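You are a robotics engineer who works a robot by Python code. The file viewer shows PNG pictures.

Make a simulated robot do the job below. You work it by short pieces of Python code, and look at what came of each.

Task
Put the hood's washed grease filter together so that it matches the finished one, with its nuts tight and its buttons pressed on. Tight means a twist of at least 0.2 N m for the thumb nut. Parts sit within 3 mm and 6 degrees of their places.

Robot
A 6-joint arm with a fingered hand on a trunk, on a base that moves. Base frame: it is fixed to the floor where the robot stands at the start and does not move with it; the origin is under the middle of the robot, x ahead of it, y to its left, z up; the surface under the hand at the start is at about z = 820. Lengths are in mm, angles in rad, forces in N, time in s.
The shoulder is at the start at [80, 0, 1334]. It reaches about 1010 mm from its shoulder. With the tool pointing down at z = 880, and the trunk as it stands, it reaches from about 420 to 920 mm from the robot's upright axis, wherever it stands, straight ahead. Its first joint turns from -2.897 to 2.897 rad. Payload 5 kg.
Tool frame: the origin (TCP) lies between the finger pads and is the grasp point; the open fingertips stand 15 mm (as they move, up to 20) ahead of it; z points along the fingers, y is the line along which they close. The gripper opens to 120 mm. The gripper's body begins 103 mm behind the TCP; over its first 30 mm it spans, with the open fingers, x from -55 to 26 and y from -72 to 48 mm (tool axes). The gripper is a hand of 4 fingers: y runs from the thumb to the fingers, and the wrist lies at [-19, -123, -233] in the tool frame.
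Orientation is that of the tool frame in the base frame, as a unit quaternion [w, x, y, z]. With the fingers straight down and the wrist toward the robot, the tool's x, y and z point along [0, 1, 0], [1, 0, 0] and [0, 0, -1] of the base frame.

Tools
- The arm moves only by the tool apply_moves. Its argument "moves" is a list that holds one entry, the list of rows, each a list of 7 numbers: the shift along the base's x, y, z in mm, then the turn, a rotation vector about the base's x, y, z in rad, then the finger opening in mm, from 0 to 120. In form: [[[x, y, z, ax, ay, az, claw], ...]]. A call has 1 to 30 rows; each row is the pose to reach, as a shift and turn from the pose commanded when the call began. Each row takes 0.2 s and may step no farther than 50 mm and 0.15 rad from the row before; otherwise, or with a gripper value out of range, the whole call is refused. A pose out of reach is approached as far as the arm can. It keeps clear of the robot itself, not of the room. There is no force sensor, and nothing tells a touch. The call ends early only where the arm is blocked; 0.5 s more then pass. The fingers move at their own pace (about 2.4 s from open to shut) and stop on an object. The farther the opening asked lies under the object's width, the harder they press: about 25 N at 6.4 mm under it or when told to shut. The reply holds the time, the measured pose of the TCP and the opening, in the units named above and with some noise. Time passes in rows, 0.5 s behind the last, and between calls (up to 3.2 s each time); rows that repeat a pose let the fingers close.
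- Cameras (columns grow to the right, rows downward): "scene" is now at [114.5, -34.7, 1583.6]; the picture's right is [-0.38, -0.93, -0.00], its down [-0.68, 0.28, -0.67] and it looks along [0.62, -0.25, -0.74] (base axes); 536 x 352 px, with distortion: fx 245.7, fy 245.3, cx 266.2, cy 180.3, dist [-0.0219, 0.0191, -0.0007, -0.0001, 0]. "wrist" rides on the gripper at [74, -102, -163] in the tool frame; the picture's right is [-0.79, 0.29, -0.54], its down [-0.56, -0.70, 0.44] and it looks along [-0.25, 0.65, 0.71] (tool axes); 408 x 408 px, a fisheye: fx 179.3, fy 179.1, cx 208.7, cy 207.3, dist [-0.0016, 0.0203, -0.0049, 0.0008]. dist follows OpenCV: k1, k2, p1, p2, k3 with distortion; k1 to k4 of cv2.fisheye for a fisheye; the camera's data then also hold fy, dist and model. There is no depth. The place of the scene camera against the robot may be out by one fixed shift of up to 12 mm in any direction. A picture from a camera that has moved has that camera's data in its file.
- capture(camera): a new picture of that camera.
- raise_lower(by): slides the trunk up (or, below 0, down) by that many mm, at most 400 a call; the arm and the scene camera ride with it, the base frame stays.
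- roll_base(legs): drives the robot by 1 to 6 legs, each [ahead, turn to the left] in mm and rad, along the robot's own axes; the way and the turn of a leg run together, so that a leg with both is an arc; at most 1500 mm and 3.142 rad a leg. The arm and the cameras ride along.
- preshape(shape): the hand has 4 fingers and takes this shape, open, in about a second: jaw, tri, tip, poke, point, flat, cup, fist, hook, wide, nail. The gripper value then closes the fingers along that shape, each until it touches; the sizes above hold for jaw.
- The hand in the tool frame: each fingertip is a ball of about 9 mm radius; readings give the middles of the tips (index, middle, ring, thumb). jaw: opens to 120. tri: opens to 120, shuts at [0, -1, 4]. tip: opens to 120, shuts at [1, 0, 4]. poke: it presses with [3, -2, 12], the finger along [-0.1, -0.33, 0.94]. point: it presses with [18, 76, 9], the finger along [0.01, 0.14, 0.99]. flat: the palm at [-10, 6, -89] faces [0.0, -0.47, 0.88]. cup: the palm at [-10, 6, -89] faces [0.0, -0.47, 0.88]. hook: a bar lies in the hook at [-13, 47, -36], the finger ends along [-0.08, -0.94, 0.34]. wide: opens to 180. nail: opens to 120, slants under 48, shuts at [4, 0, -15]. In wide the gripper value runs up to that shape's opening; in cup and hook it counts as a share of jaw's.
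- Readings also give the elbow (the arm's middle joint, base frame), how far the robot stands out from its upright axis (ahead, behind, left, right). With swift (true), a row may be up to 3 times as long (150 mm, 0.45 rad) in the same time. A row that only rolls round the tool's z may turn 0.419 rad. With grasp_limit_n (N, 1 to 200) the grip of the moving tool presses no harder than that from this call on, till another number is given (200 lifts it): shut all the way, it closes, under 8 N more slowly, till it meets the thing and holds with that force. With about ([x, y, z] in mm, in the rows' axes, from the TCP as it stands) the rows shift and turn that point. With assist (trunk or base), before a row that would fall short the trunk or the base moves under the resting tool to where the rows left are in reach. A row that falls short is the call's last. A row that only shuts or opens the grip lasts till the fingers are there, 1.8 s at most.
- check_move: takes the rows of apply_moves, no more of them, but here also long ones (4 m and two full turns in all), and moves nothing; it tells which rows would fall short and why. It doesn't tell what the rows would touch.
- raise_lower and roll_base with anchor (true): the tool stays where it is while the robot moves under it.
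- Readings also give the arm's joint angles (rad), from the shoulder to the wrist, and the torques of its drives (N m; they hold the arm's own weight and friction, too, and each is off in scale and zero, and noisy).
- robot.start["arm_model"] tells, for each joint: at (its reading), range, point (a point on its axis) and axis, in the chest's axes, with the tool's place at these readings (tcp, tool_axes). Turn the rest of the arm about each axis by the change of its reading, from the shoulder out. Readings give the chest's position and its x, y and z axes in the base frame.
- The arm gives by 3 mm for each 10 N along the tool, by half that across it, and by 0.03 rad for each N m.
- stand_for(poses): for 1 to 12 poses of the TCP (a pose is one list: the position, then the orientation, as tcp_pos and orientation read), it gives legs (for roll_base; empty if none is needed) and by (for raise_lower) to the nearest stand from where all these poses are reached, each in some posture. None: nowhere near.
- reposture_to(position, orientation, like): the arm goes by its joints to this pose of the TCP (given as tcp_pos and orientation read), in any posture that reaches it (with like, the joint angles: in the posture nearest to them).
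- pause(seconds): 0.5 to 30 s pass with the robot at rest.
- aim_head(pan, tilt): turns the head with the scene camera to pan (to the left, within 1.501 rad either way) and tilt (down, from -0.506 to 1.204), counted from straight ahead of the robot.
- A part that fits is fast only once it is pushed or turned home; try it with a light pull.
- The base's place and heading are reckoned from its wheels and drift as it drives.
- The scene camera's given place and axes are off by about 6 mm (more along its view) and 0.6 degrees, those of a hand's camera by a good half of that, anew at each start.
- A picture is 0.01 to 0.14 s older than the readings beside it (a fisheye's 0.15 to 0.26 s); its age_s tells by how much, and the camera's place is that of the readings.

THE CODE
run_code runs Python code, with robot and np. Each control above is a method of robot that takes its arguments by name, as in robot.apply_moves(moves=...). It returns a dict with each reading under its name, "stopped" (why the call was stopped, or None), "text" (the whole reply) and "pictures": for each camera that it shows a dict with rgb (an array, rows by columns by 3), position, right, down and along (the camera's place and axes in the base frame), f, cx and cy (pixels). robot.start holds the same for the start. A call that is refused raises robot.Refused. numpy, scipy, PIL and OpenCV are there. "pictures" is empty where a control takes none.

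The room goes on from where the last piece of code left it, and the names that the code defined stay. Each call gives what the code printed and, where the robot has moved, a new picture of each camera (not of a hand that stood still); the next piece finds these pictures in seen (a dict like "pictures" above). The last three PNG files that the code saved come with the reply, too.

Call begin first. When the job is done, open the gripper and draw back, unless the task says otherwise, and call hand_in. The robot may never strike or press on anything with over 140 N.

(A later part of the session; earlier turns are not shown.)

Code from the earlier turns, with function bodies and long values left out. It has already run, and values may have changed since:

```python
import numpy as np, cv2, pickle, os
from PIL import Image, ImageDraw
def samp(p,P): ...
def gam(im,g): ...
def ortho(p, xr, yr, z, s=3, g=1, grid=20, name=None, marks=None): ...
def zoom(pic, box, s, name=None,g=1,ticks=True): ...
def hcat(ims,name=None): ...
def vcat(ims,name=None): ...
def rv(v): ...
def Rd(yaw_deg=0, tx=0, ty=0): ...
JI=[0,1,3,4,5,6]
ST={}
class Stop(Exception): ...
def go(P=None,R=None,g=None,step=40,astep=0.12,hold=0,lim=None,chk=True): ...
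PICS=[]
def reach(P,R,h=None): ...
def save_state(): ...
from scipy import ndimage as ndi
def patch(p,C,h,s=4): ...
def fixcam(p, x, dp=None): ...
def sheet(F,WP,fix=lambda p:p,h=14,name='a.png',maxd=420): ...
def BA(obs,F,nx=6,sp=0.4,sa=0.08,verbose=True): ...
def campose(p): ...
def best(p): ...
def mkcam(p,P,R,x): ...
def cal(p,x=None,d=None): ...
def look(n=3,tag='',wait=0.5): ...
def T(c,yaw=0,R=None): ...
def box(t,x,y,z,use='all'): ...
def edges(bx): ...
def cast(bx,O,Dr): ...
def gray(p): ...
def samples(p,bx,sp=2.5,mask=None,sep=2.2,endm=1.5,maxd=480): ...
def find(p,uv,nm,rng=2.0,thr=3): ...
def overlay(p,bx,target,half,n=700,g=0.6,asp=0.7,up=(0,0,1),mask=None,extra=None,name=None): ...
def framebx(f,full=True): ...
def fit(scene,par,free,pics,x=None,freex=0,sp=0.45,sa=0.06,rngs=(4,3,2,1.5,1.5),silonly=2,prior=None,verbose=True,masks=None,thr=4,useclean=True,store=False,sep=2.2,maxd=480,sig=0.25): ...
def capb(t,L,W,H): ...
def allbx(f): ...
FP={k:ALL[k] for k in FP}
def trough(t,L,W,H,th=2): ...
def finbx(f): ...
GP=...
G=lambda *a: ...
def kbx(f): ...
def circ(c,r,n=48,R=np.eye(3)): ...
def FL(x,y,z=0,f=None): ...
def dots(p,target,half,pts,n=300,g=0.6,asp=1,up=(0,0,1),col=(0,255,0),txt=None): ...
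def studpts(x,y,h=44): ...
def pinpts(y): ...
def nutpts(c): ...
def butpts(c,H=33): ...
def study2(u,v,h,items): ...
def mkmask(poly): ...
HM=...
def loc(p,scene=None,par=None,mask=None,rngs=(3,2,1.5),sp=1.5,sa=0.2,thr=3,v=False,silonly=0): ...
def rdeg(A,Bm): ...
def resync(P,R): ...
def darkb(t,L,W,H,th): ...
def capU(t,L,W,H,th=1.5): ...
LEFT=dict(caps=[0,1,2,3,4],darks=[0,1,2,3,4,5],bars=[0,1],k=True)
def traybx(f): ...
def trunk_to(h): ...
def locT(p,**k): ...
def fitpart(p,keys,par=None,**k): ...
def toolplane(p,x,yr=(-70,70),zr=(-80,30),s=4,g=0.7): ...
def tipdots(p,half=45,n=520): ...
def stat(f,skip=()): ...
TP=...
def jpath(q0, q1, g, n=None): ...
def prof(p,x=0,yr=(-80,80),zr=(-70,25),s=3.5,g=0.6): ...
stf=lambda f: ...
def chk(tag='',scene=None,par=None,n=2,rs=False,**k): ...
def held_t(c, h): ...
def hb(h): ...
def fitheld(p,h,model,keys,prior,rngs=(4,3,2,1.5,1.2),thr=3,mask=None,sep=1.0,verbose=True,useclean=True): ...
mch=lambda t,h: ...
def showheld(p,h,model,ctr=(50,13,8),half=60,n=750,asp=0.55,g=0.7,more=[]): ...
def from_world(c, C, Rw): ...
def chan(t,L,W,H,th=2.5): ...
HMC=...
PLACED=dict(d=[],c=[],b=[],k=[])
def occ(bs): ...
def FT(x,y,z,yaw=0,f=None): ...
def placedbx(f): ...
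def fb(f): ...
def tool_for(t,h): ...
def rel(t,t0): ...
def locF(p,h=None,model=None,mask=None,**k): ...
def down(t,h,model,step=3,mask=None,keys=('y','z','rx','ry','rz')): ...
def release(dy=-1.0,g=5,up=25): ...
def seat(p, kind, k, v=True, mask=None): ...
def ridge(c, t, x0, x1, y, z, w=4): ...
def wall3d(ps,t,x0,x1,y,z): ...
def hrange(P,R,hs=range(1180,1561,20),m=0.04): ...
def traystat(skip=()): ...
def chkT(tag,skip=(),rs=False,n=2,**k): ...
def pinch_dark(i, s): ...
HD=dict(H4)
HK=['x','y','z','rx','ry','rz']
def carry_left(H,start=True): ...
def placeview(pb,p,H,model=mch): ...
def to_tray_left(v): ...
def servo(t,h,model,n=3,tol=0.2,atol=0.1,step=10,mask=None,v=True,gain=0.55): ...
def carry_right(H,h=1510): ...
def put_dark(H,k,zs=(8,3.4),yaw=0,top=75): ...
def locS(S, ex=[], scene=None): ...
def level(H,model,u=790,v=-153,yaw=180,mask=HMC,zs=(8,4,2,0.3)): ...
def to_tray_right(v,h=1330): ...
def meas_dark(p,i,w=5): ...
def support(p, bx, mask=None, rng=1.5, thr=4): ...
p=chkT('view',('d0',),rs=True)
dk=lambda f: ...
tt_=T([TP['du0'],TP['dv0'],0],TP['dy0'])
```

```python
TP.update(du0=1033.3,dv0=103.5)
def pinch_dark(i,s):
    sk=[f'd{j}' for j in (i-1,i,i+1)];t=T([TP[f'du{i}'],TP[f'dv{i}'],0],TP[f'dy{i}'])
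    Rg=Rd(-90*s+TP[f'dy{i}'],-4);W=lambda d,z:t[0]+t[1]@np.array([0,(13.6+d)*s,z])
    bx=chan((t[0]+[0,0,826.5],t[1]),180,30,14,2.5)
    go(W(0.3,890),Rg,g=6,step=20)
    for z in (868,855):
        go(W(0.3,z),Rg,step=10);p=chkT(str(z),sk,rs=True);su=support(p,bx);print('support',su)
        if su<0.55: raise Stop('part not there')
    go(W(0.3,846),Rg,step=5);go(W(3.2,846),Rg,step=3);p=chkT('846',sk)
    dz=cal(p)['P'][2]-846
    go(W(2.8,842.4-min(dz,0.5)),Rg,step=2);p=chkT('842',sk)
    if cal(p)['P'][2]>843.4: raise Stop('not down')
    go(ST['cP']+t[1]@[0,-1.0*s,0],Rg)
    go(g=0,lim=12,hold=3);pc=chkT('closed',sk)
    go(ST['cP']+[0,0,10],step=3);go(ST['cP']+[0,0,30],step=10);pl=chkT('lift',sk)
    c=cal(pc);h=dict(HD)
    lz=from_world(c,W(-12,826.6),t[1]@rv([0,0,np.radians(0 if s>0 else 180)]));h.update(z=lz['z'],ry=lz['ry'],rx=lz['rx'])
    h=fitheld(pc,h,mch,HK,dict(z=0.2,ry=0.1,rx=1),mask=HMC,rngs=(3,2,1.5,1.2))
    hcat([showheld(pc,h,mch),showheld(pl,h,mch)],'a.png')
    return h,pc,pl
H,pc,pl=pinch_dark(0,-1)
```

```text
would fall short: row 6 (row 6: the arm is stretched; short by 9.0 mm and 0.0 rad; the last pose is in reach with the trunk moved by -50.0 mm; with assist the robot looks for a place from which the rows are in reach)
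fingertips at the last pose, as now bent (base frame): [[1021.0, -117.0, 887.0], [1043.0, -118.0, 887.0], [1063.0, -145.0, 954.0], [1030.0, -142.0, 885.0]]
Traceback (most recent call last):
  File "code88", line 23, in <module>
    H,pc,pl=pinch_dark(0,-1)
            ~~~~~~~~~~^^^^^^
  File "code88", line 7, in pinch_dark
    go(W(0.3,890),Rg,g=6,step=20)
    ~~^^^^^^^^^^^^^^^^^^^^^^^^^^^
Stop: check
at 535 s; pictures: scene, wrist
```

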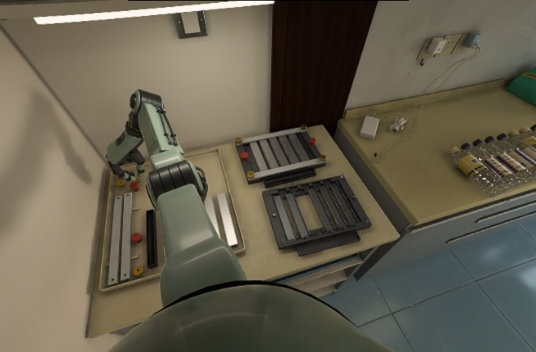

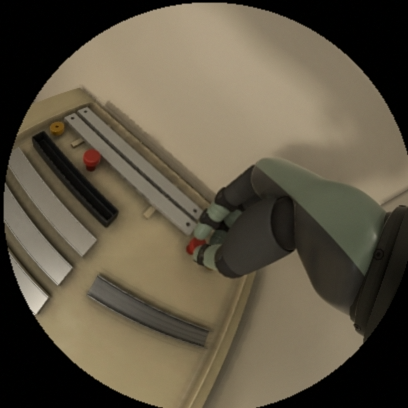

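```python
print(hrange((1035,90,842),Rd(97,-4)),hrange((1035,90,890),Rd(97,-4)),hrange((1020,195,915),Rd(97)),hrange((960,90,905),Rd(90,-4)))
trunk_to(1270)
H,pc,pl=pinch_dark(0,-1)
```

```text
(1180, 1260) (1180, 1300) (1180, 1360) (1260, 1520)
868 188 at [1035.25   90.02  868.69] vis-cmd [0.26 0.31 0.69] [-0.5   0.09  0.07] tq [32.17  7.45] gap 6.3
support 0.8785714285714286
855 189 at [1034.89   89.92  854.79] vis-cmd [-0.1   0.22 -0.21] [-0.02 -0.11  0.06] tq [32.01  7.72] gap 6.3
support 0.875
846 190 at [1034.65   86.95  846.17] vis-cmd [-0.7   0.13  0.17] [ 0.1   0.25 -0.29] tq [32.7   6.89] gap 6.3
842 191 at [1034.25   86.98  843.09] vis-cmd [-1.05 -0.25  0.86] [ 0.05  0.22 -0.32] tq [30.75  6.15] gap 6.5
closed 192 at [1034.62   87.93  842.77] vis-cmd [-0.56 -0.29  0.54] [ 0.11  0.22 -0.34] tq [32.09  6.23] gap 0.0
lift 193 at [1036.04   88.43  882.14] vis-cmd [ 0.86  0.21 -0.09] [ 0.06  0.25 -0.32] tq [33.1   7.05] gap 0.0
x=-2.19(0.22) y=13.32(0.20) z=17.16(0.20) rx=2.39(0.41) ry=-0.19(0.10) rz=-0.59(0.13)
192 125 0.25 [-0. -0.  0. -0. -0.  0.]
D rms [0. 0. 0. 0. 0. 0.] med 0.24511359973739116
at 550 s; pictures: scene, wrist, a.png
```

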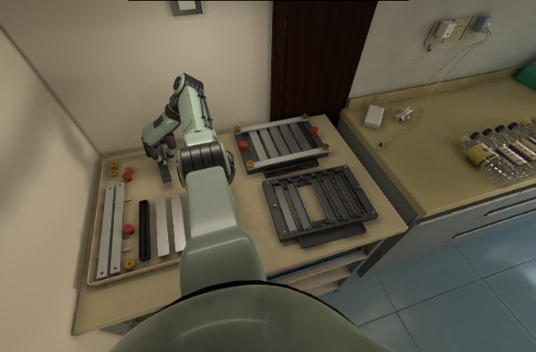

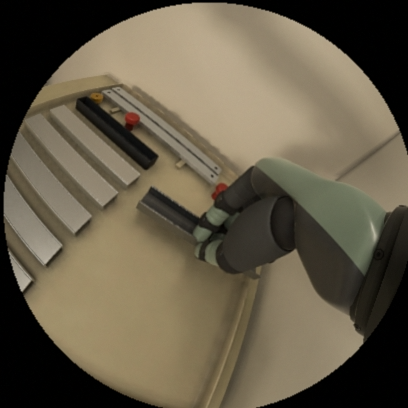

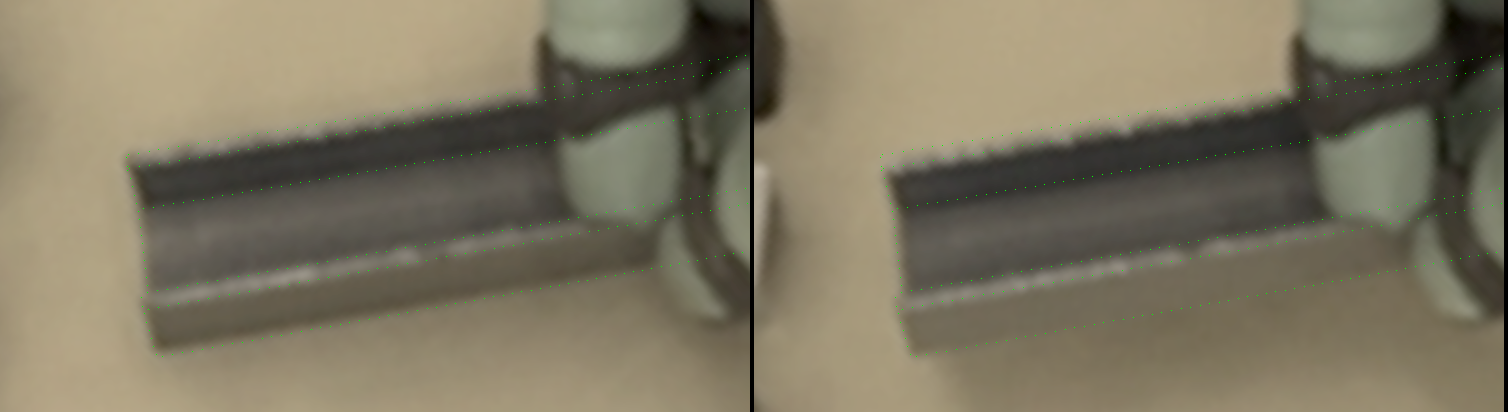

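```python
go((1030,88,900),Rd(92,-4),step=20); go((950,80,910),Rd(88,-4),step=30); trunk_to(1440)
go((880,-50,930),Rd(0,-4),step=30); go((800,-150,915),Rd(-80,-4),step=30); LEFT['darks'].remove(0)
H,pb=carry_left(H,False)
assert support(pb,mch(held_t(cal(pb),H),H),HMC)>0.6
def tilted(x,y,z,a,yaw=0):
    t=FT(x,y,z); return (t[0],t[1]@rv([np.radians(a),0,0])@rv([0,0,np.radians(yaw)]))
go(*tool_for(tilted(0,22.5,70,0),H),step=30)
p=servo(tilted(0,22.5,38,8),H,mch,n=1,mask=HMC,step=15)
p=servo(tilted(0,22.5,26,8),H,mch,n=2,tol=0.35,atol=0.25,mask=HMC)
p=servo(tilted(0,22.5,16,8),H,mch,n=4,tol=0.35,atol=0.2,mask=HMC,step=4)
for z in (11,7):
    p=down(tilted(0,22.5,z,8),H,mch,mask=HMC); h2=fitheld(p,H,mch,HK,dict(z=0.1,ry=0.1,rx=1),mask=HMC,rngs=(2,1.5,1.2),verbose=False)
    print('  in-hand change',{a:round(float(h2[a]-H[a]),2) for a in HK})
placeview(pb,p,H)
```

```text
x=-1.46(0.26) y=13.67(0.19) z=17.18(0.19) rx=3.58(0.39) ry=-0.17(0.19) rz=-0.32(0.17)
194 138 0.16 [-0.  0.  0. -0.  0. -0.]
D rms [0. 0. 0. 0. 0. 0.] med 0.15522114358679218
servo 195 [-0.19 -0.86 -1.16] [-0.11 -0.19 -0.65]
servo 196 [ 0.31 -0.08 -0.42] [-0.09 -0.1  -0.17]
servo 197 [ 0.78 -0.35 -0.  ] [-0.05 -0.17 -0.16]
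servo 198 [-0.17 -0.22 -0.35] [-0.06 -0.17 -0.15]
down 199 [ 0.04 -0.24  0.35] [-0.08 -0.12 -0.16] [ 0.63 15.58  8.95 -1.18  0.5  -0.04] 0.0
  in-hand change {'x': -0.51, 'y': -1.01, 'z': -0.0, 'rx': 0.0, 'ry': 0.01, 'rz': -0.39}
down 200 [-0.52 -0.55 -0.25] [-0.1  -0.16 -0.16] [ 0.72 15.51  8.44 -1.08  0.28 -0.07] 0.0
  in-hand change {'x': -0.54, 'y': -0.74, 'z': 0.0, 'rx': -0.48, 'ry': 0.01, 'rz': -0.48}
at 574 s; pictures: scene, wrist, a.png
```

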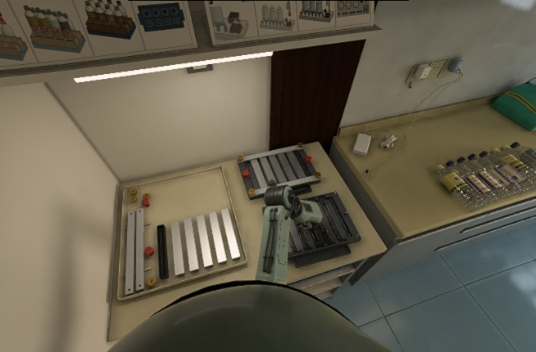

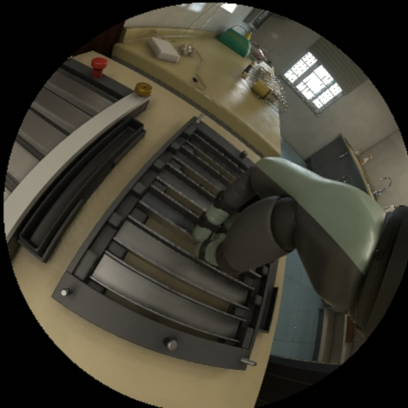

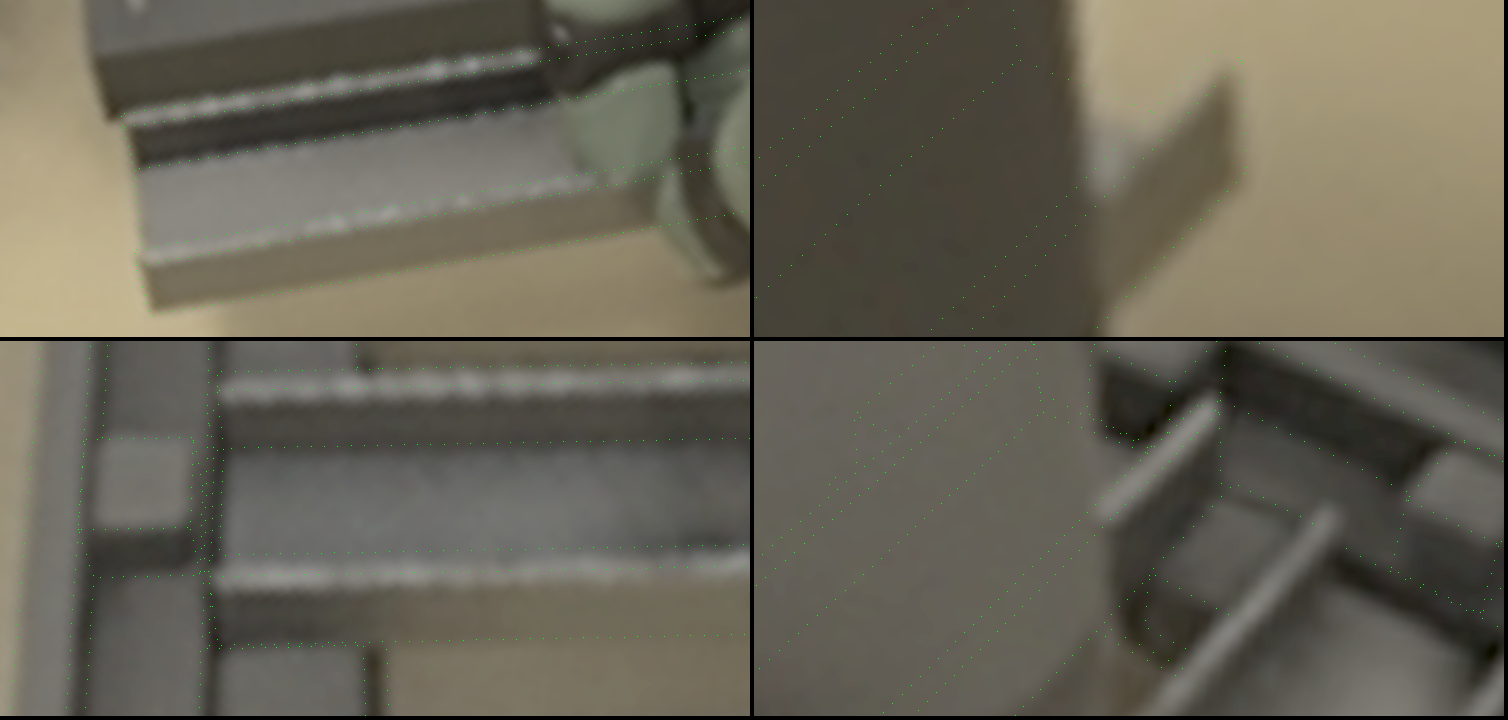

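```python
release(dy=0.3,g=4.5,up=60); PLACED['d'].append(2)
L=[]
for P,R in [(FL(0,-10,115),Rd(-93)),(FL(0,-130,115),Rd(-93)),(FL(60,-150,115),Rd(-10,-10)),(FL(70,0,115),Rd(-10,-10))]:
    go(P,R); q=look(); locF(q); L.append(q)
for k in range(6):
    print(k,[wall3d(L,FT(0,0,0),*xs,110-44*k+e,16)[:2] if wall3d(L,FT(0,0,0),*xs,110-44*k+e,16) else None for xs in [(40,80),(-80,-40)] for e in (14,-14)].__repr__().replace('np.float64',''))
def fortho(p,z,xr=(-150,125),yr=(-170,170),s=3,g=0.6,f=None):
    f=FP if f is None else f
    X,Y=np.meshgrid(np.arange(xr[1],xr[0],-1/s),np.arange(yr[1],yr[0],-1/s),indexing='ij')
    t=FT(0,0,0,0,f); return gam(samp(cal(p),np.stack([X,Y,np.full_like(X,z)],-1)@t[1].T+t[0]),g)
hcat([fortho(L[0],16,s=2.2),fortho(L[2],16,s=2.2)],'a.png');
```

```text
0 [((123.53), (22.72)), ((96.79), (16.33)), None, ((96.82), (5.36))]
1 [((80.89), (15.85)), ((52.82), (17.38)), ((80.6), (16.0)), ((52.66), (16.43))]
2 [((35.5), (15.95)), ((7.68), (16.51)), ((35.19), (16.85)), ((7.2), (16.0))]
3 [((-7.63), (16.16)), ((-35.62), (16.84)), ((-7.83), (16.41)), ((-36.12), (15.64))]
4 [((-51.99), (16.7)), ((-80.16), (16.13)), ((-52.72), (15.77)), ((-80.88), (15.55))]
5 [((-95.42), (16.84)), ((-123.56), (16.36)), ((-96.34), (16.33)), ((-124.48), (15.69))]
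at 587 s; pictures: scene, wrist, a.png
```

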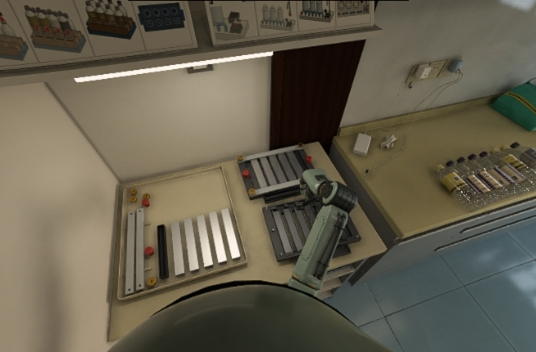

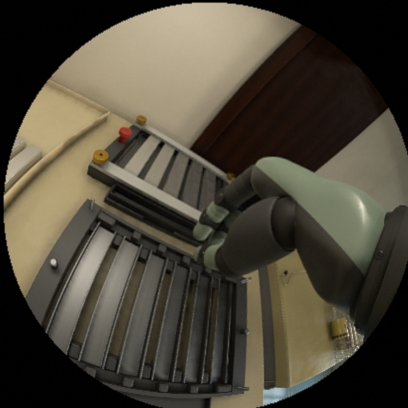

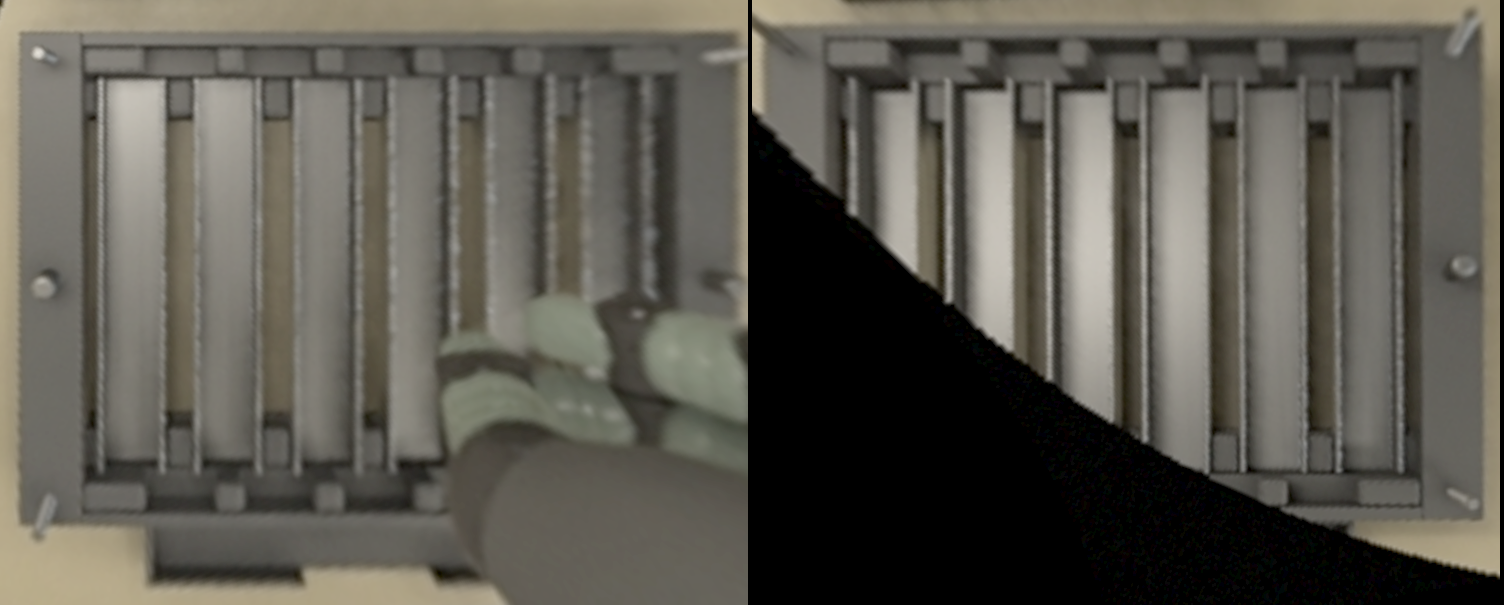

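```python
save_state()
mcap=lambda t,h:capU(t,h['L'],h['W'],h['H'],h['t'])
def capbx(f,i): return capb(T([f[f'cu{i}'],f[f'cv{i}'],f['zt']],f[f'cy{i}']),f['cL'],f['cW'],f['cH'])
def meas_cap(p,i,rngs=(4,3,2,1.5),mask=None):
    q=dict(p);c=cal(p);q['bP'],q['bR']=c['P'],c['R'];q.pop('d',None)
    others=lambda f:[b for j in LEFT['caps'] if j!=i for b in occ(capbx(f,j))]
    f=fit(lambda f:capbx(f,i)+others(f),TP,[f'cu{i}',f'cv{i}',f'cy{i}'],[q],rngs=rngs,silonly=0,thr=8,sep=1.0,sp=1e-3,sa=1e-4,masks=[HM if mask is None else mask],verbose=False)[0]
    TP.update(f); su=support(p,capbx(TP,i),mask); print('cap',i,[round(float(TP[k+str(i)]),2) for k in ('cu','cv','cy')],'support',round(su,2)); return su
go((850,-150,950),Rd(0),g=30); go((850,60,920),Rd(0)); p=chkT('view',rs=True); meas_cap(p,0)
u0,v0=TP['cu0'],TP['cv0']
go((u0,v0,870),Rd(0),step=20); p=chkT('870',('c0',),rs=True); print(support(p,capbx(TP,0)))
for z in (856,854,853,852.3):
    go((u0,v0,z),step=5); p=chkT(str(z),('c0',))
```

```text
view 205 at [851.24  59.05 919.13] vis-cmd [ 1.24 -0.95 -0.87] [ 0.23 -0.16 -0.24] tq [13.92  9.  ] gap 29.3
cap 0 [812.08, 126.32, -0.23] support 0.97
870 206 at [812.37 127.12 870.3 ] vis-cmd [0.29 0.8  0.3 ] [-0.02 -0.02  0.2 ] tq [12.59  9.3 ] gap 29.3
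0.9210526315789473
856 207 at [811.41 126.18 856.05] vis-cmd [-0.67 -0.14  0.05] [ 0.01  0.02 -0.  ] tq [12.29  9.67] gap 29.3
854 208 at [811.38 125.63 855.36] vis-cmd [-0.7  -0.69  1.36] [ 0.06  0.07 -0.02] tq [12.04  7.53] gap 29.5
853 209 at [811.38 125.72 855.26] vis-cmd [-0.7  -0.59  2.26] [ 0.07  0.12 -0.02] tq [11.13  6.81] gap 29.8
852.3 210 at [811.29 125.49 855.19] vis-cmd [-0.79 -0.82  2.89] [0.06 0.16 0.01] tq [10.81  7.07] gap 30.3
at 597 s; pictures: scene, wrist
```

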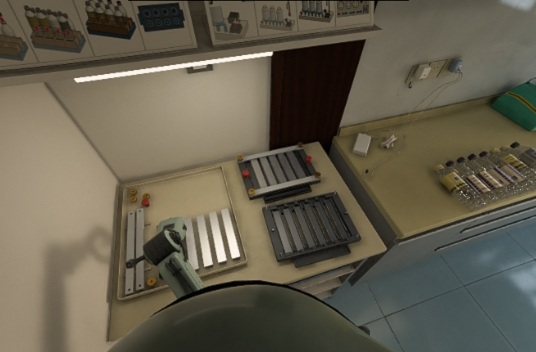

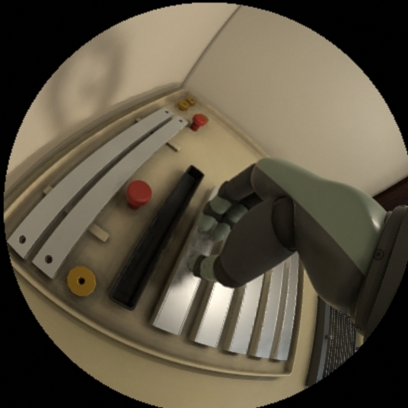

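```python
go((u0,v0,853.8),step=5); go((u0+25,v0,853.8),step=5); p=chkT('drag25',('c0',)); TP['cu0']=u0+24; meas_cap(p,0,(5,4,3,2))
if abs(TP['cu0']-u0-24)<4:
    go((u0+80,v0,853.8),step=6); p=chkT('drag80',('c0',)); TP['cu0']+=55; meas_cap(p,0,(5,4,3,2))
    go((u0+140,v0,853.8),step=6); p=chkT('drag140',('c0',)); TP['cu0']+=60; meas_cap(p,0,(5,4,3,2))
go(ST['cP']+[0,0,15],step=5); go((960,40,925),Rd(0)); p=chkT('view',('c0',),rs=True); meas_cap(p,0,(5,4,3,2))
overlay(cal(p),traystat()(TP),(940,120,835),170,n=700,up=(1,0,0),g=0.8,asp=0.9,name='a.png');
```

```text
drag25 211 at [836.15 125.96 855.56] vis-cmd [-0.94 -0.35  1.76] [ 0.05  0.19 -0.01] tq [12.2  6.7] gap 28.1
cap 0 [836.08, 126.22, -0.25] support 0.88
drag80 212 at [890.74 125.88 855.29] vis-cmd [-1.34 -0.44  1.49] [-0.02  0.05 -0.05] tq [15.69  7.44] gap 29.9
cap 0 [890.38, 125.82, -0.36] support 0.85
drag140 213 at [951.17 126.33 854.46] vis-cmd [-0.91  0.01  0.66] [-0.06 -0.03  0.02] tq [19.95  9.23] gap 29.9
cap 0 [948.73, 125.59, -0.35] support 0.71
view 214 at [958.33  39.68 926.32] vis-cmd [-1.67 -0.32  1.32] [-0.   -0.01  0.22] tq [20.49  8.85] gap 30.2
cap 0 [948.73, 125.63, -0.3] support 0.32
at 608 s; pictures: scene, wrist, a.png
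```

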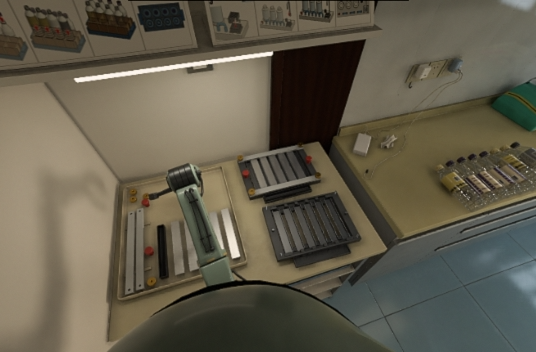

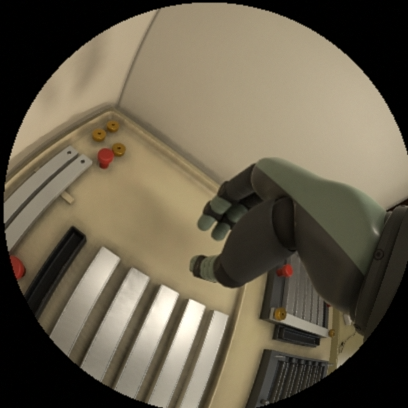

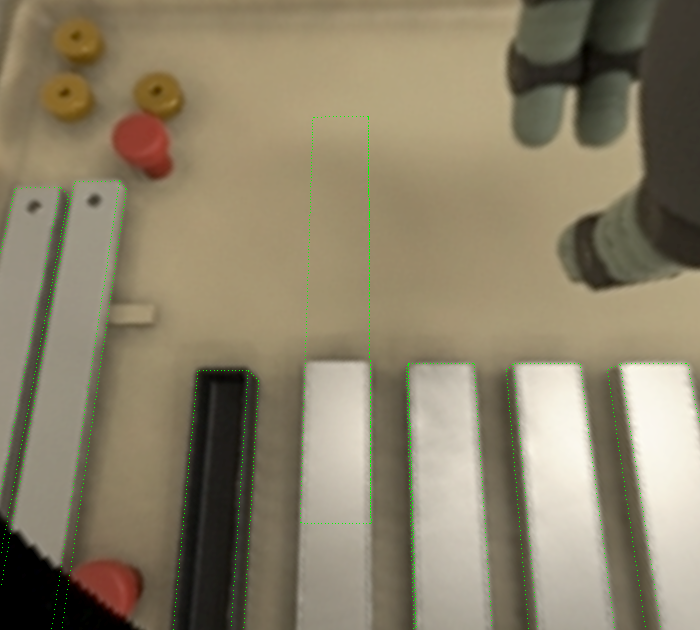

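```python
TP.update(cu0=812.1,cv0=126.3,cy0=-0.23); meas_cap(p,0)
for i,v in enumerate((140,90,45,-5,-50)):
    print(i,[hrange((812,v,z),Rd(-90,-1.5)) for z in (842,890)],[hrange((812,v,z),Rd(90,-1.5)) for z in (842,890)])
print(reach((812,142,842),Rd(-90,-1.5),1480))
```

```text
cap 0 [813.01, 126.34, -0.31] support 1.0
0 [(1460, 1560), (1520, 1560)] [(1320, 1560), (1340, 1560)]
1 [(1460, 1560), (1500, 1560)] [(1320, 1560), (1360, 1560)]
2 [(1440, 1560), (1500, 1560)] [(1340, 1560), (1400, 1560)]
3 [(1440, 1560), (1480, 1560)] [(1380, 1560), (1420, 1560)]
4 [(1400, 1560), (1460, 1560)] [(1400, 1560), (1440, 1560)]
e 0.0 q [-0.63  0.44  1.09 -0.57 -1.9   2.11] el [ 517.   76. 1127.] wr [ 793.  271. 1072.]
at 608 s; pictures: none, as the robot has not moved
```

```python
TP.update(kH=22.2,kW=23.8,kL=198)
def kbx(f): return capb(T([f['ku'],f['kv'],f['zt']],f['ky']),f['kL'],f['kW'],f['kH'])
def meas_k(p,rngs=(4,3,2,1.5),mask=None,keys=('ku','kv','ky')):
    q=dict(p);c=cal(p);q['bP'],q['bR']=c['P'],c['R'];q.pop('d',None)
    f=fit(kbx,TP,list(keys),[q],rngs=rngs,silonly=9,thr=15,sep=1.0,sp=1e-3,sa=1e-4,masks=[HM if mask is None else mask],verbose=False)[0]
    TP.update(f); su=support(p,kbx(TP),mask); print('trough',[round(float(TP[k]),2) for k in ('ku','kv','ky')],'support',round(su,2)); return su
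go((900,150,925),Rd(50),g=28); go((860,235,915),Rd(90)); p=chkT('view',('k',),rs=True); meas_k(p)
Rg=Rd(90+TP['ky'],-1.5); ug=TP['ku']+40; vg=TP['kv']
print(reach((ug,vg,849),Rg))
go((ug,vg,890),Rg,step=20); go((ug,vg,872),Rg,step=10); p=chkT('872',('k',),rs=True); su=support(p,kbx(TP)); print(su)
assert su>0.5
for z in (858,852,849.3):
    go((ug,vg,z),Rg,step=6); p=chkT(str(z),('k',))
overlay(cal(p),traystat()(TP),(ug-20,vg,845),110,n=800,up=(0,1,0),g=0.7,asp=0.7,name='a.png');
```

```text
view 215 at [861.02 234.41 913.53] vis-cmd [ 1.02 -0.59 -1.47] [ 0.02  0.06 -0.1 ] tq [22.79  8.54] gap 28.0
trough [812.42, 176.93, -0.26] support 0.63
e 0.0 q [-0.19  0.38  1.3   0.66 -1.55 -1.36] el [ 534.  -11. 1077.] wr [ 871.   48. 1079.]
872 216 at [851.15 177.86 872.69] vis-cmd [-1.27  0.93  0.69] [-0.2  -0.3   0.11] tq [20.65  7.91] gap 28.0
0.796875
858 217 at [851.85 176.73 858.57] vis-cmd [-0.57 -0.2   0.57] [-0.07  0.1   0.11] tq [20.53  7.72] gap 28.0
852 218 at [852.07 176.88 851.92] vis-cmd [-0.35 -0.05 -0.08] [-0.05  0.1   0.11] tq [21.32  7.45] gap 28.0
849.3 219 at [852.14 176.91 850.  ] vis-cmd [-0.28 -0.02  0.7 ] [-0.04  0.1   0.12] tq [20.73  7.88] gap 28.0
at 619 s; pictures: scene, wrist, a.png
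```

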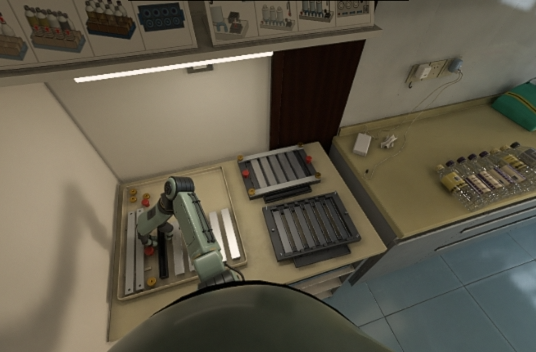

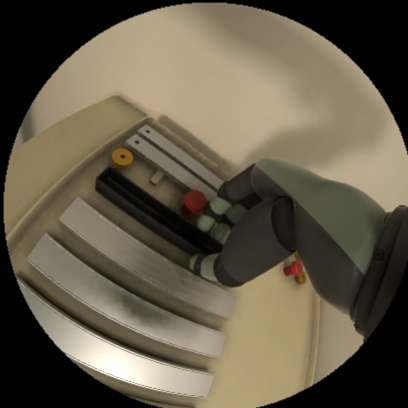

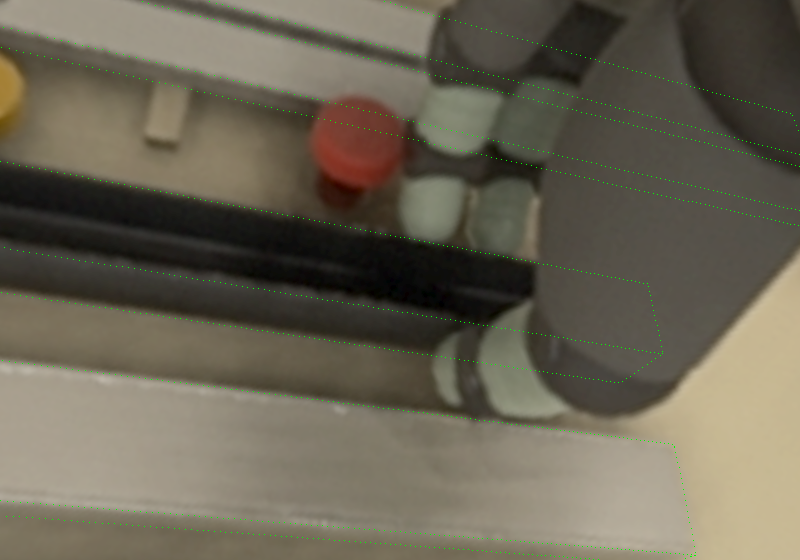

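```python
go((ug,vg,847.5),Rg,step=3); go(g=0,lim=12,hold=3); pc=chkT('closed',('k',)); print(ST['tips'][[0,1,3]].tolist())
go((ug,vg,855),step=3); pl=chkT('lift',('k',))
go((ug+55,vg-2,855),step=12); go((ug+55,vg-2,848),step=3); pd=chkT('down',('k',))
hcat([zoom(q,(85,150,265,310),3,g=0.6,ticks=False) for q in (pc,pl,pd)],'a.png');
```

```text
closed 220 at [852.13 176.94 847.89] vis-cmd [-0.3   0.01  0.39] [-0.04  0.09  0.11] tq [21.08  7.19] gap 20.8
[[11.0, 20.4, 5.5], [-13.2, 18.9, 4.7], [0.2, -22.0, 2.8]]
lift 221 at [852.3  176.97 855.04] vis-cmd [-0.13  0.04  0.04] [-0.09  0.12  0.11] tq [21.24  7.97] gap 20.8
down 222 at [907.76 175.31 848.58] vis-cmd [0.33 0.38 0.58] [-0.03  0.07  0.11] tq [24.25  8.34] gap 20.7
at 626 s; pictures: scene, wrist, a.png
```

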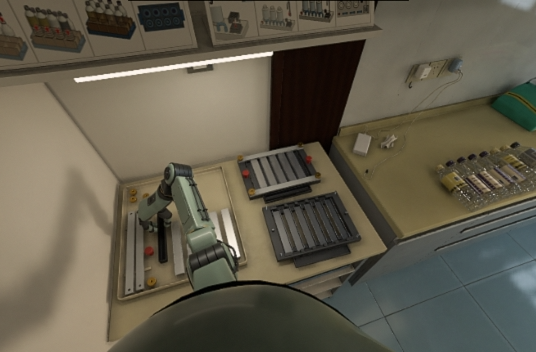

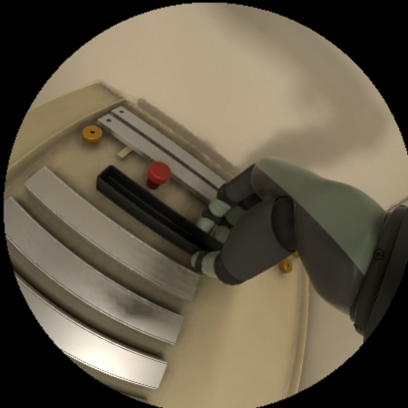

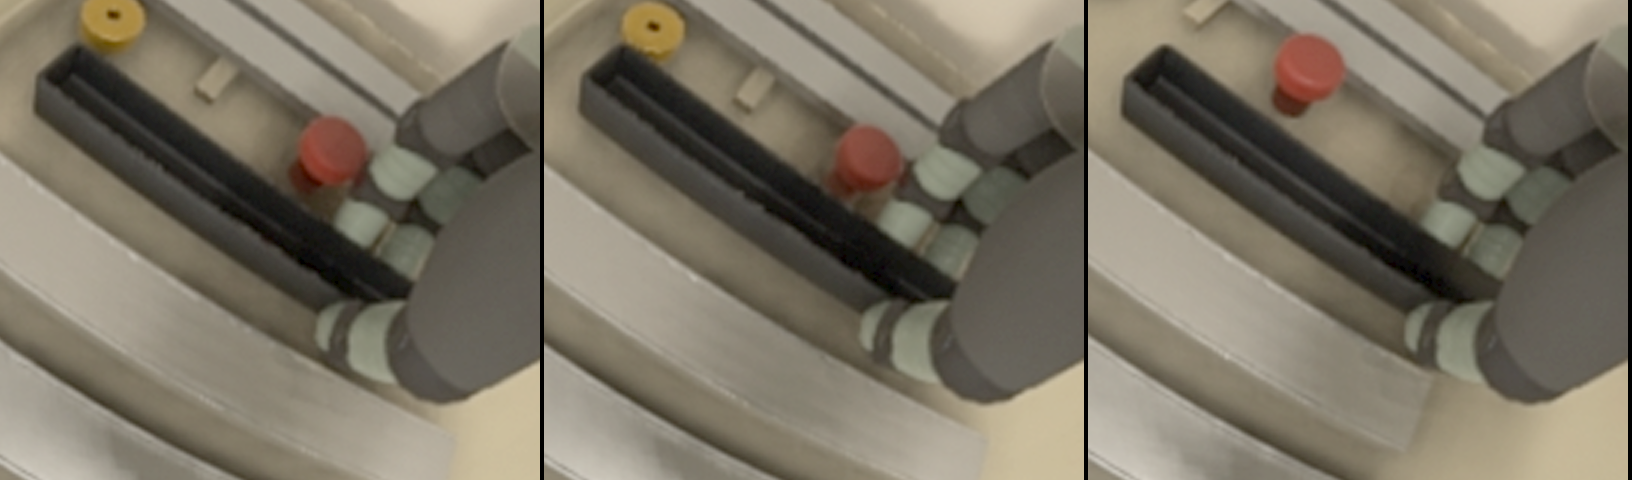

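```python
go(ST['cP']+[0,0,-0.7]); go(g=28,hold=2); go(ST['cP']+[0,0,20],step=7)
TP.update(ku=868,kv=175.3); go((880,178,880),step=15); p=chkT('view',('k',),rs=True); meas_k(p)
Rg=Rd(90+TP['ky'],-1.5); ug,vg=TP['ku'],TP['kv']
go((ug,vg,866),Rg,step=10); p=chkT('866',('k',),rs=True); assert support(p,kbx(TP))>0.5
go((ug,vg,854),Rg,step=6); go((ug,vg,849),Rg,step=3); go(g=0,lim=12,hold=3); pc=chkT('closed',('k',))
HMK=mkmask([(270,152),(240,166),(215,184),(200,205),(196,218),(198,232),(188,250),(186,266),(195,274),(215,284),(236,287),(250,282),(298,256),(325,310),(365,340),(408,300),(408,200),(380,203),(345,178)])
mk=lambda t,h:capb(t,h['L'],h['W'],h['H'])
H=from_world(cal(pc),(ug,vg,826.6),rv([0,0,np.radians(180+TP['ky'])])); H.update(L=198,W=23.6,H=22.2)
H=fitheld(pc,H,mk,HK,dict(z=0.2,ry=0.1,rx=0.5),mask=HMK,rngs=(3,2,1.5,1.2),thr=12)
go((ug,vg,858),step=3); go((ug,vg,910),step=12); pl=chkT('lift',('k',)); LEFT['k']=False
H2=fitheld(pl,H,mk,HK,dict(z=0.2,ry=0.1,rx=1),mask=HMK,rngs=(3,2,1.5,1.2),thr=12)
hcat([showheld(pc,H,mk,ctr=(55,0,10),half=70),showheld(pl,H2,mk,ctr=(55,0,10),half=70)],'a.png');
def tilt_k(x,z,a): t=FT(x,0,z); return (t[0],t[1]@rv([0,-np.radians(a),0])@rv([0,0,np.pi/2]))
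print(reach(*tool_for(tilt_k(-127,8,18),H2)),reach(*tool_for(tilt_k(-127,60,18),H2)))
```

```text
view 223 at [879.9  177.58 881.03] vis-cmd [-0.1  -0.42  1.03] [-0.05  0.13  0.11] tq [23.52  7.6 ] gap 27.0
trough [868.17, 175.71, -0.91] support 0.96
866 224 at [868.55 176.05 865.04] vis-cmd [ 0.38  0.34 -0.96] [-0.09  0.27 -0.25] tq [22.44  7.88] gap 27.0
closed 225 at [867.56 175.82 849.56] vis-cmd [-0.61  0.11  0.56] [ 0.14 -0.23  0.1 ] tq [22.23  7.75] gap 22.9
x=0.14(0.18) y=-0.89(0.16) z=23.01(0.18) rx=2.24(0.44) ry=0.23(0.10) rz=1.59(0.11)
225 87 0.13 [ 0. -0.  0.  0. -0.  0.]
D rms [0. 0. 0. 0. 0. 0.] med 0.12581871789964497
lift 226 at [868.64 175.59 910.34] vis-cmd [ 0.47 -0.12  0.34] [ 0.15 -0.32  0.11] tq [22.    7.72] gap 22.6
x=-0.12(0.18) y=-1.09(0.17) z=23.10(0.18) rx=4.42(0.44) ry=0.23(0.10) rz=0.80(0.11)
226 105 0.16 [-0. -0.  0.  0.  0. -0.]
D rms [0. 0. 0. 0. 0. 0.] med 0.16487377554713942
e 0.0 q [ 1.35 -0.13  1.78  1.01 -1.39 -1.38] el [ 346.  -32. 1031.] wr [ 417. -366. 1021.] e 0.0 q [ 1.35 -0.12  1.93  0.99 -1.48 -1.25] el [ 346.  -34. 1031.] wr [ 417. -366. 1073.]
at 638 s; pictures: scene, wrist, a.png
```

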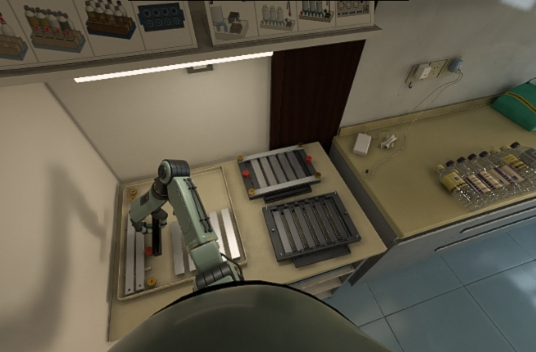

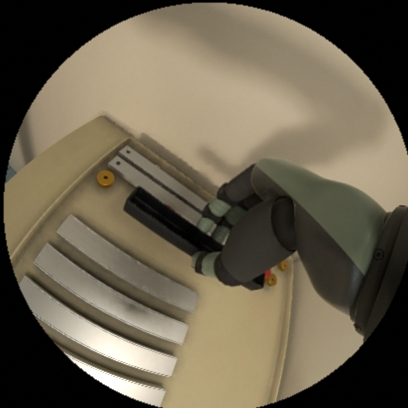

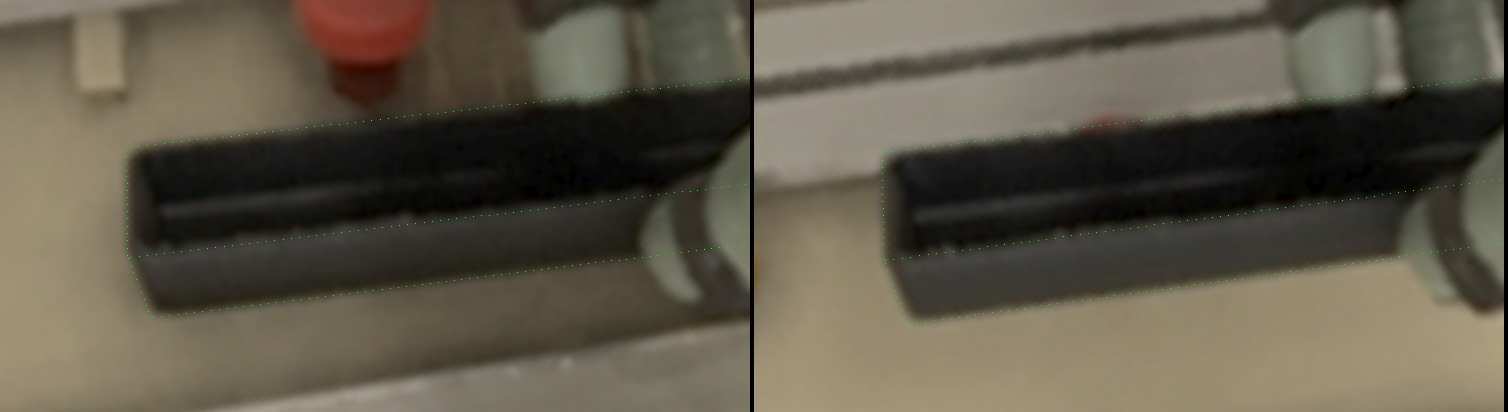

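```python
H=H2
go((860,100,925),Rd(70,-2),step=30); go((800,-150,935),Rd(10,-10),step=30)
go(*tool_for(tilt_k(-127.2,70,18),H),step=30)
p=servo(tilt_k(-127.2,40,18),H,mk,n=1,mask=HMK,step=12)
h2=fitheld(p,H,mk,HK,dict(z=0.2,ry=0.1,rx=1),mask=HMK,rngs=(2,1.5,1.2),thr=8)
p=servo(tilt_k(-126.6,22,18),H,mk,n=2,tol=0.5,atol=0.3,mask=HMK,step=8)
p1=down(tilt_k(-126.6,13,18),H,mk,mask=HMK)
p=down(tilt_k(-126.8,9,18),H,mk,mask=HMK)
hcat([showheld(q,H,mk,ctr=(50,0,15),half=85,more=fb(FP),g=0.55,asp=0.6) for q in (p1,p)],'a.png');
```

```text
servo 227 [0.34 0.45 0.64] [-0.22  0.52 -0.28]
x=-0.19(0.19) y=-2.49(0.31) z=23.18(0.19) rx=6.90(0.60) ry=0.23(0.10) rz=0.00(0.14)
227 68 0.18 [-0.  0.  0. -0. -0. -0.]
D rms [0. 0. 0. 0. 0. 0.] med 0.17930322302068785
servo 228 [-0.55  0.85  0.72] [-0.23  0.34  0.19]
servo 229 [-0.43  0.63  0.47] [ 0.03 -0.03  0.01]
down 230 [0.51 0.04 0.05] [ 0.03 -0.02 -0.  ] [ 0.84  8.81  8.74  1.67  0.02 -0.01] 20.6
down 231 [ 0.32 -0.3   0.09] [ 0.02  0.04 -0.06] [ 0.41  8.17  8.43  1.63  0.08 -0.02] 20.6
at 652 s; pictures: scene, wrist, a.png
```

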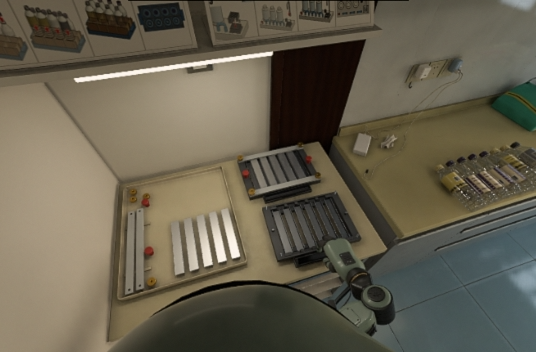

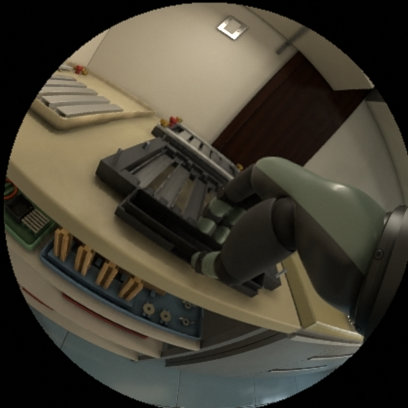

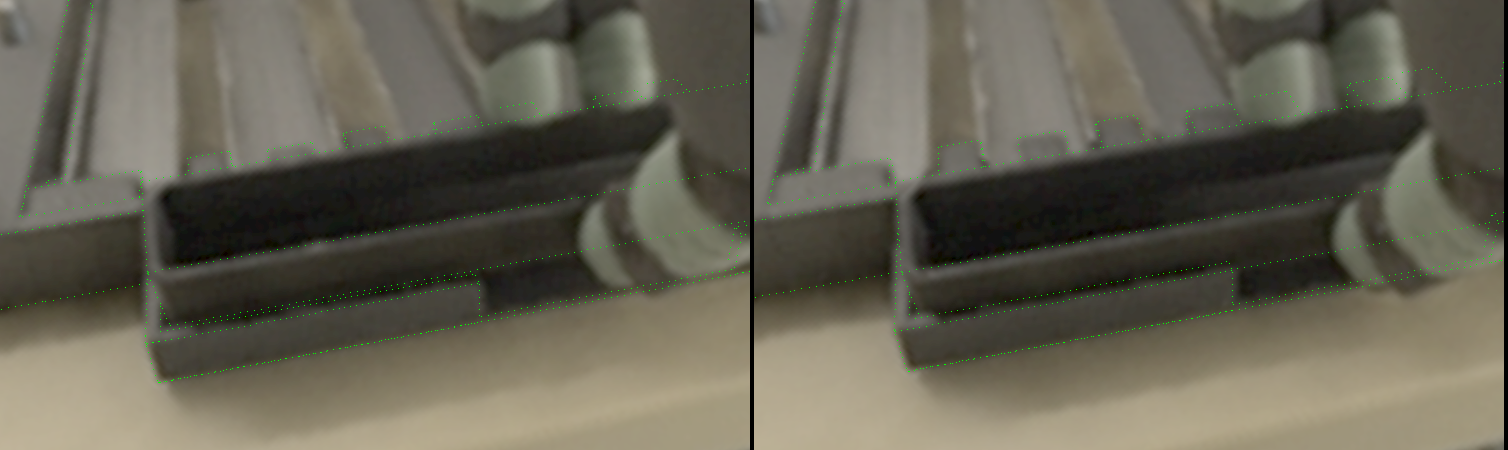

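```python
go(*tool_for(tilt_k(-126.9,8.3,18),H),step=2)
go(g=28,hold=2); go(ST['cP']+[0,0,6],g=34,step=3); go(ST['cP']+[0,0,50],step=12)
L=[]
for P,R in [(FL(-40,-40,110),Rd(-3,-10)),(FL(-130,-60,110),Rd(-70,0))]:
    go(P,R); q=look(); L.append(q)
PLACED['k']=[1]
for q in L: locF(q)
hcat([fortho(q,22,xr=(-160,-90),yr=(-120,120),s=3,g=0.45) for q in L],'a.png')
fin=vcat([hcat([fortho(q,22,xr=(-160,-90),yr=(-120,120),s=3,g=0.45) for q in L]),hcat([fortho(PICS[i],22,xr=(-160,-90),yr=(-120,120),s=3,g=0.45,f=GP) for i in (26,29)])])
for r0 in (0,214):
    for x in (-115.4,-139.4): fin[r0+int((-90-x)*3),::6]=(0,255,0)
for c0 in (0,724):
    for y in (99,-99): fin[::6,c0+int((120-y)*3)]=(0,255,0)
Image.fromarray(fin).save('a.png')
```

```text
at 661 s; pictures: scene, wrist, a.png
```

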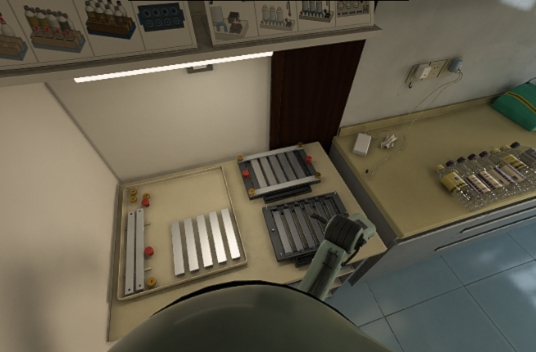

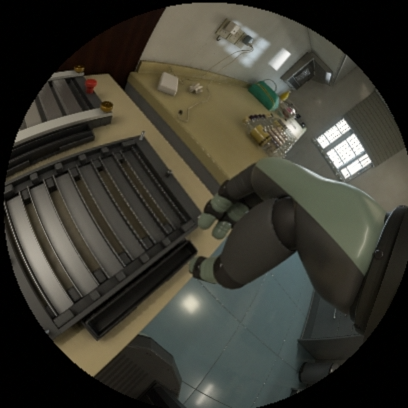

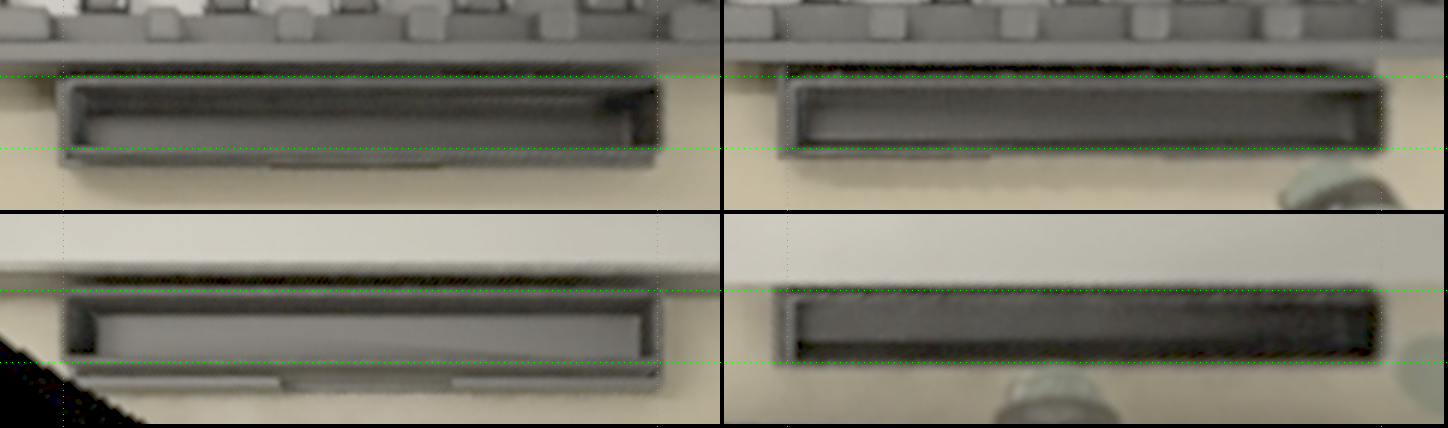

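```python
def kprof(p,f,y0,y1,z=22):
    xs=np.arange(-150,-105,0.2);ys=np.linspace(y0,y1,40);t=FT(0,0,0,0,f)
    Pw=np.stack(np.broadcast_arrays(xs[None,:],ys[:,None],z),-1)@t[1].T+t[0]
    pr=samp(cal(p),Pw).astype(float).mean((0,2));d=ndi.gaussian_filter1d(pr,2)-ndi.gaussian_filter1d(pr,8)
    o=(cal(p)['position']-t[0])@t[1]
    pk=[(round(xs[i],1),round(d[i],1)) for i in range(1,len(xs)-1) if d[i]>d[i-1] and d[i]>=d[i+1] and d[i]>1.5]
    print(p['id'],'slope %.2f'%((o[0]+127)/(o[2]-z)),str(pk).replace('np.float64',''))
for q in L:
    for ys in ((40,85),(-75,-40)): kprof(q,FP,*ys)
for i in (25,26,27,29):
    for ys in ((40,85),): kprof(PICS[i],GP,*ys)
```

```text
232 slope -0.17 [((-147.0), (4.8)), ((-140.0), (4.6)), ((-116.8), (12.6)), ((-108.8), (10.2))]
232 slope -0.17 [((-147.6), (4.9)), ((-140.8), (4.6)), ((-123.4), (2.8)), ((-117.2), (8.1)), ((-109.0), (6.8))]
233 slope 0.10 [((-144.4), (6.3)), ((-140.2), (4.6)), ((-135.0), (5.8)), ((-117.4), (9.1)), ((-109.0), (9.0))]
233 slope 0.10 [((-144.4), (6.7)), ((-117.6), (6.1)), ((-108.6), (6.5))]
25 slope -0.52 [((-147.8), (12.1)), ((-138.8), (4.4)), ((-128.6), (7.2)), ((-115.6), (7.7))]
26 slope -0.32 [((-145.6), (15.0)), ((-139.2), (5.9)), ((-125.4), (7.0)), ((-115.6), (13.4))]
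27 slope -0.36 [((-146.2), (10.7)), ((-139.2), (6.7)), ((-126.0), (5.0)), ((-115.8), (9.8))]
29 slope 0.32 [((-142.8), (6.6)), ((-130.4), (2.6)), ((-118.0), (2.7)), ((-111.6), (15.0))]
at 661 s; pictures: none, as the robot has not moved
```

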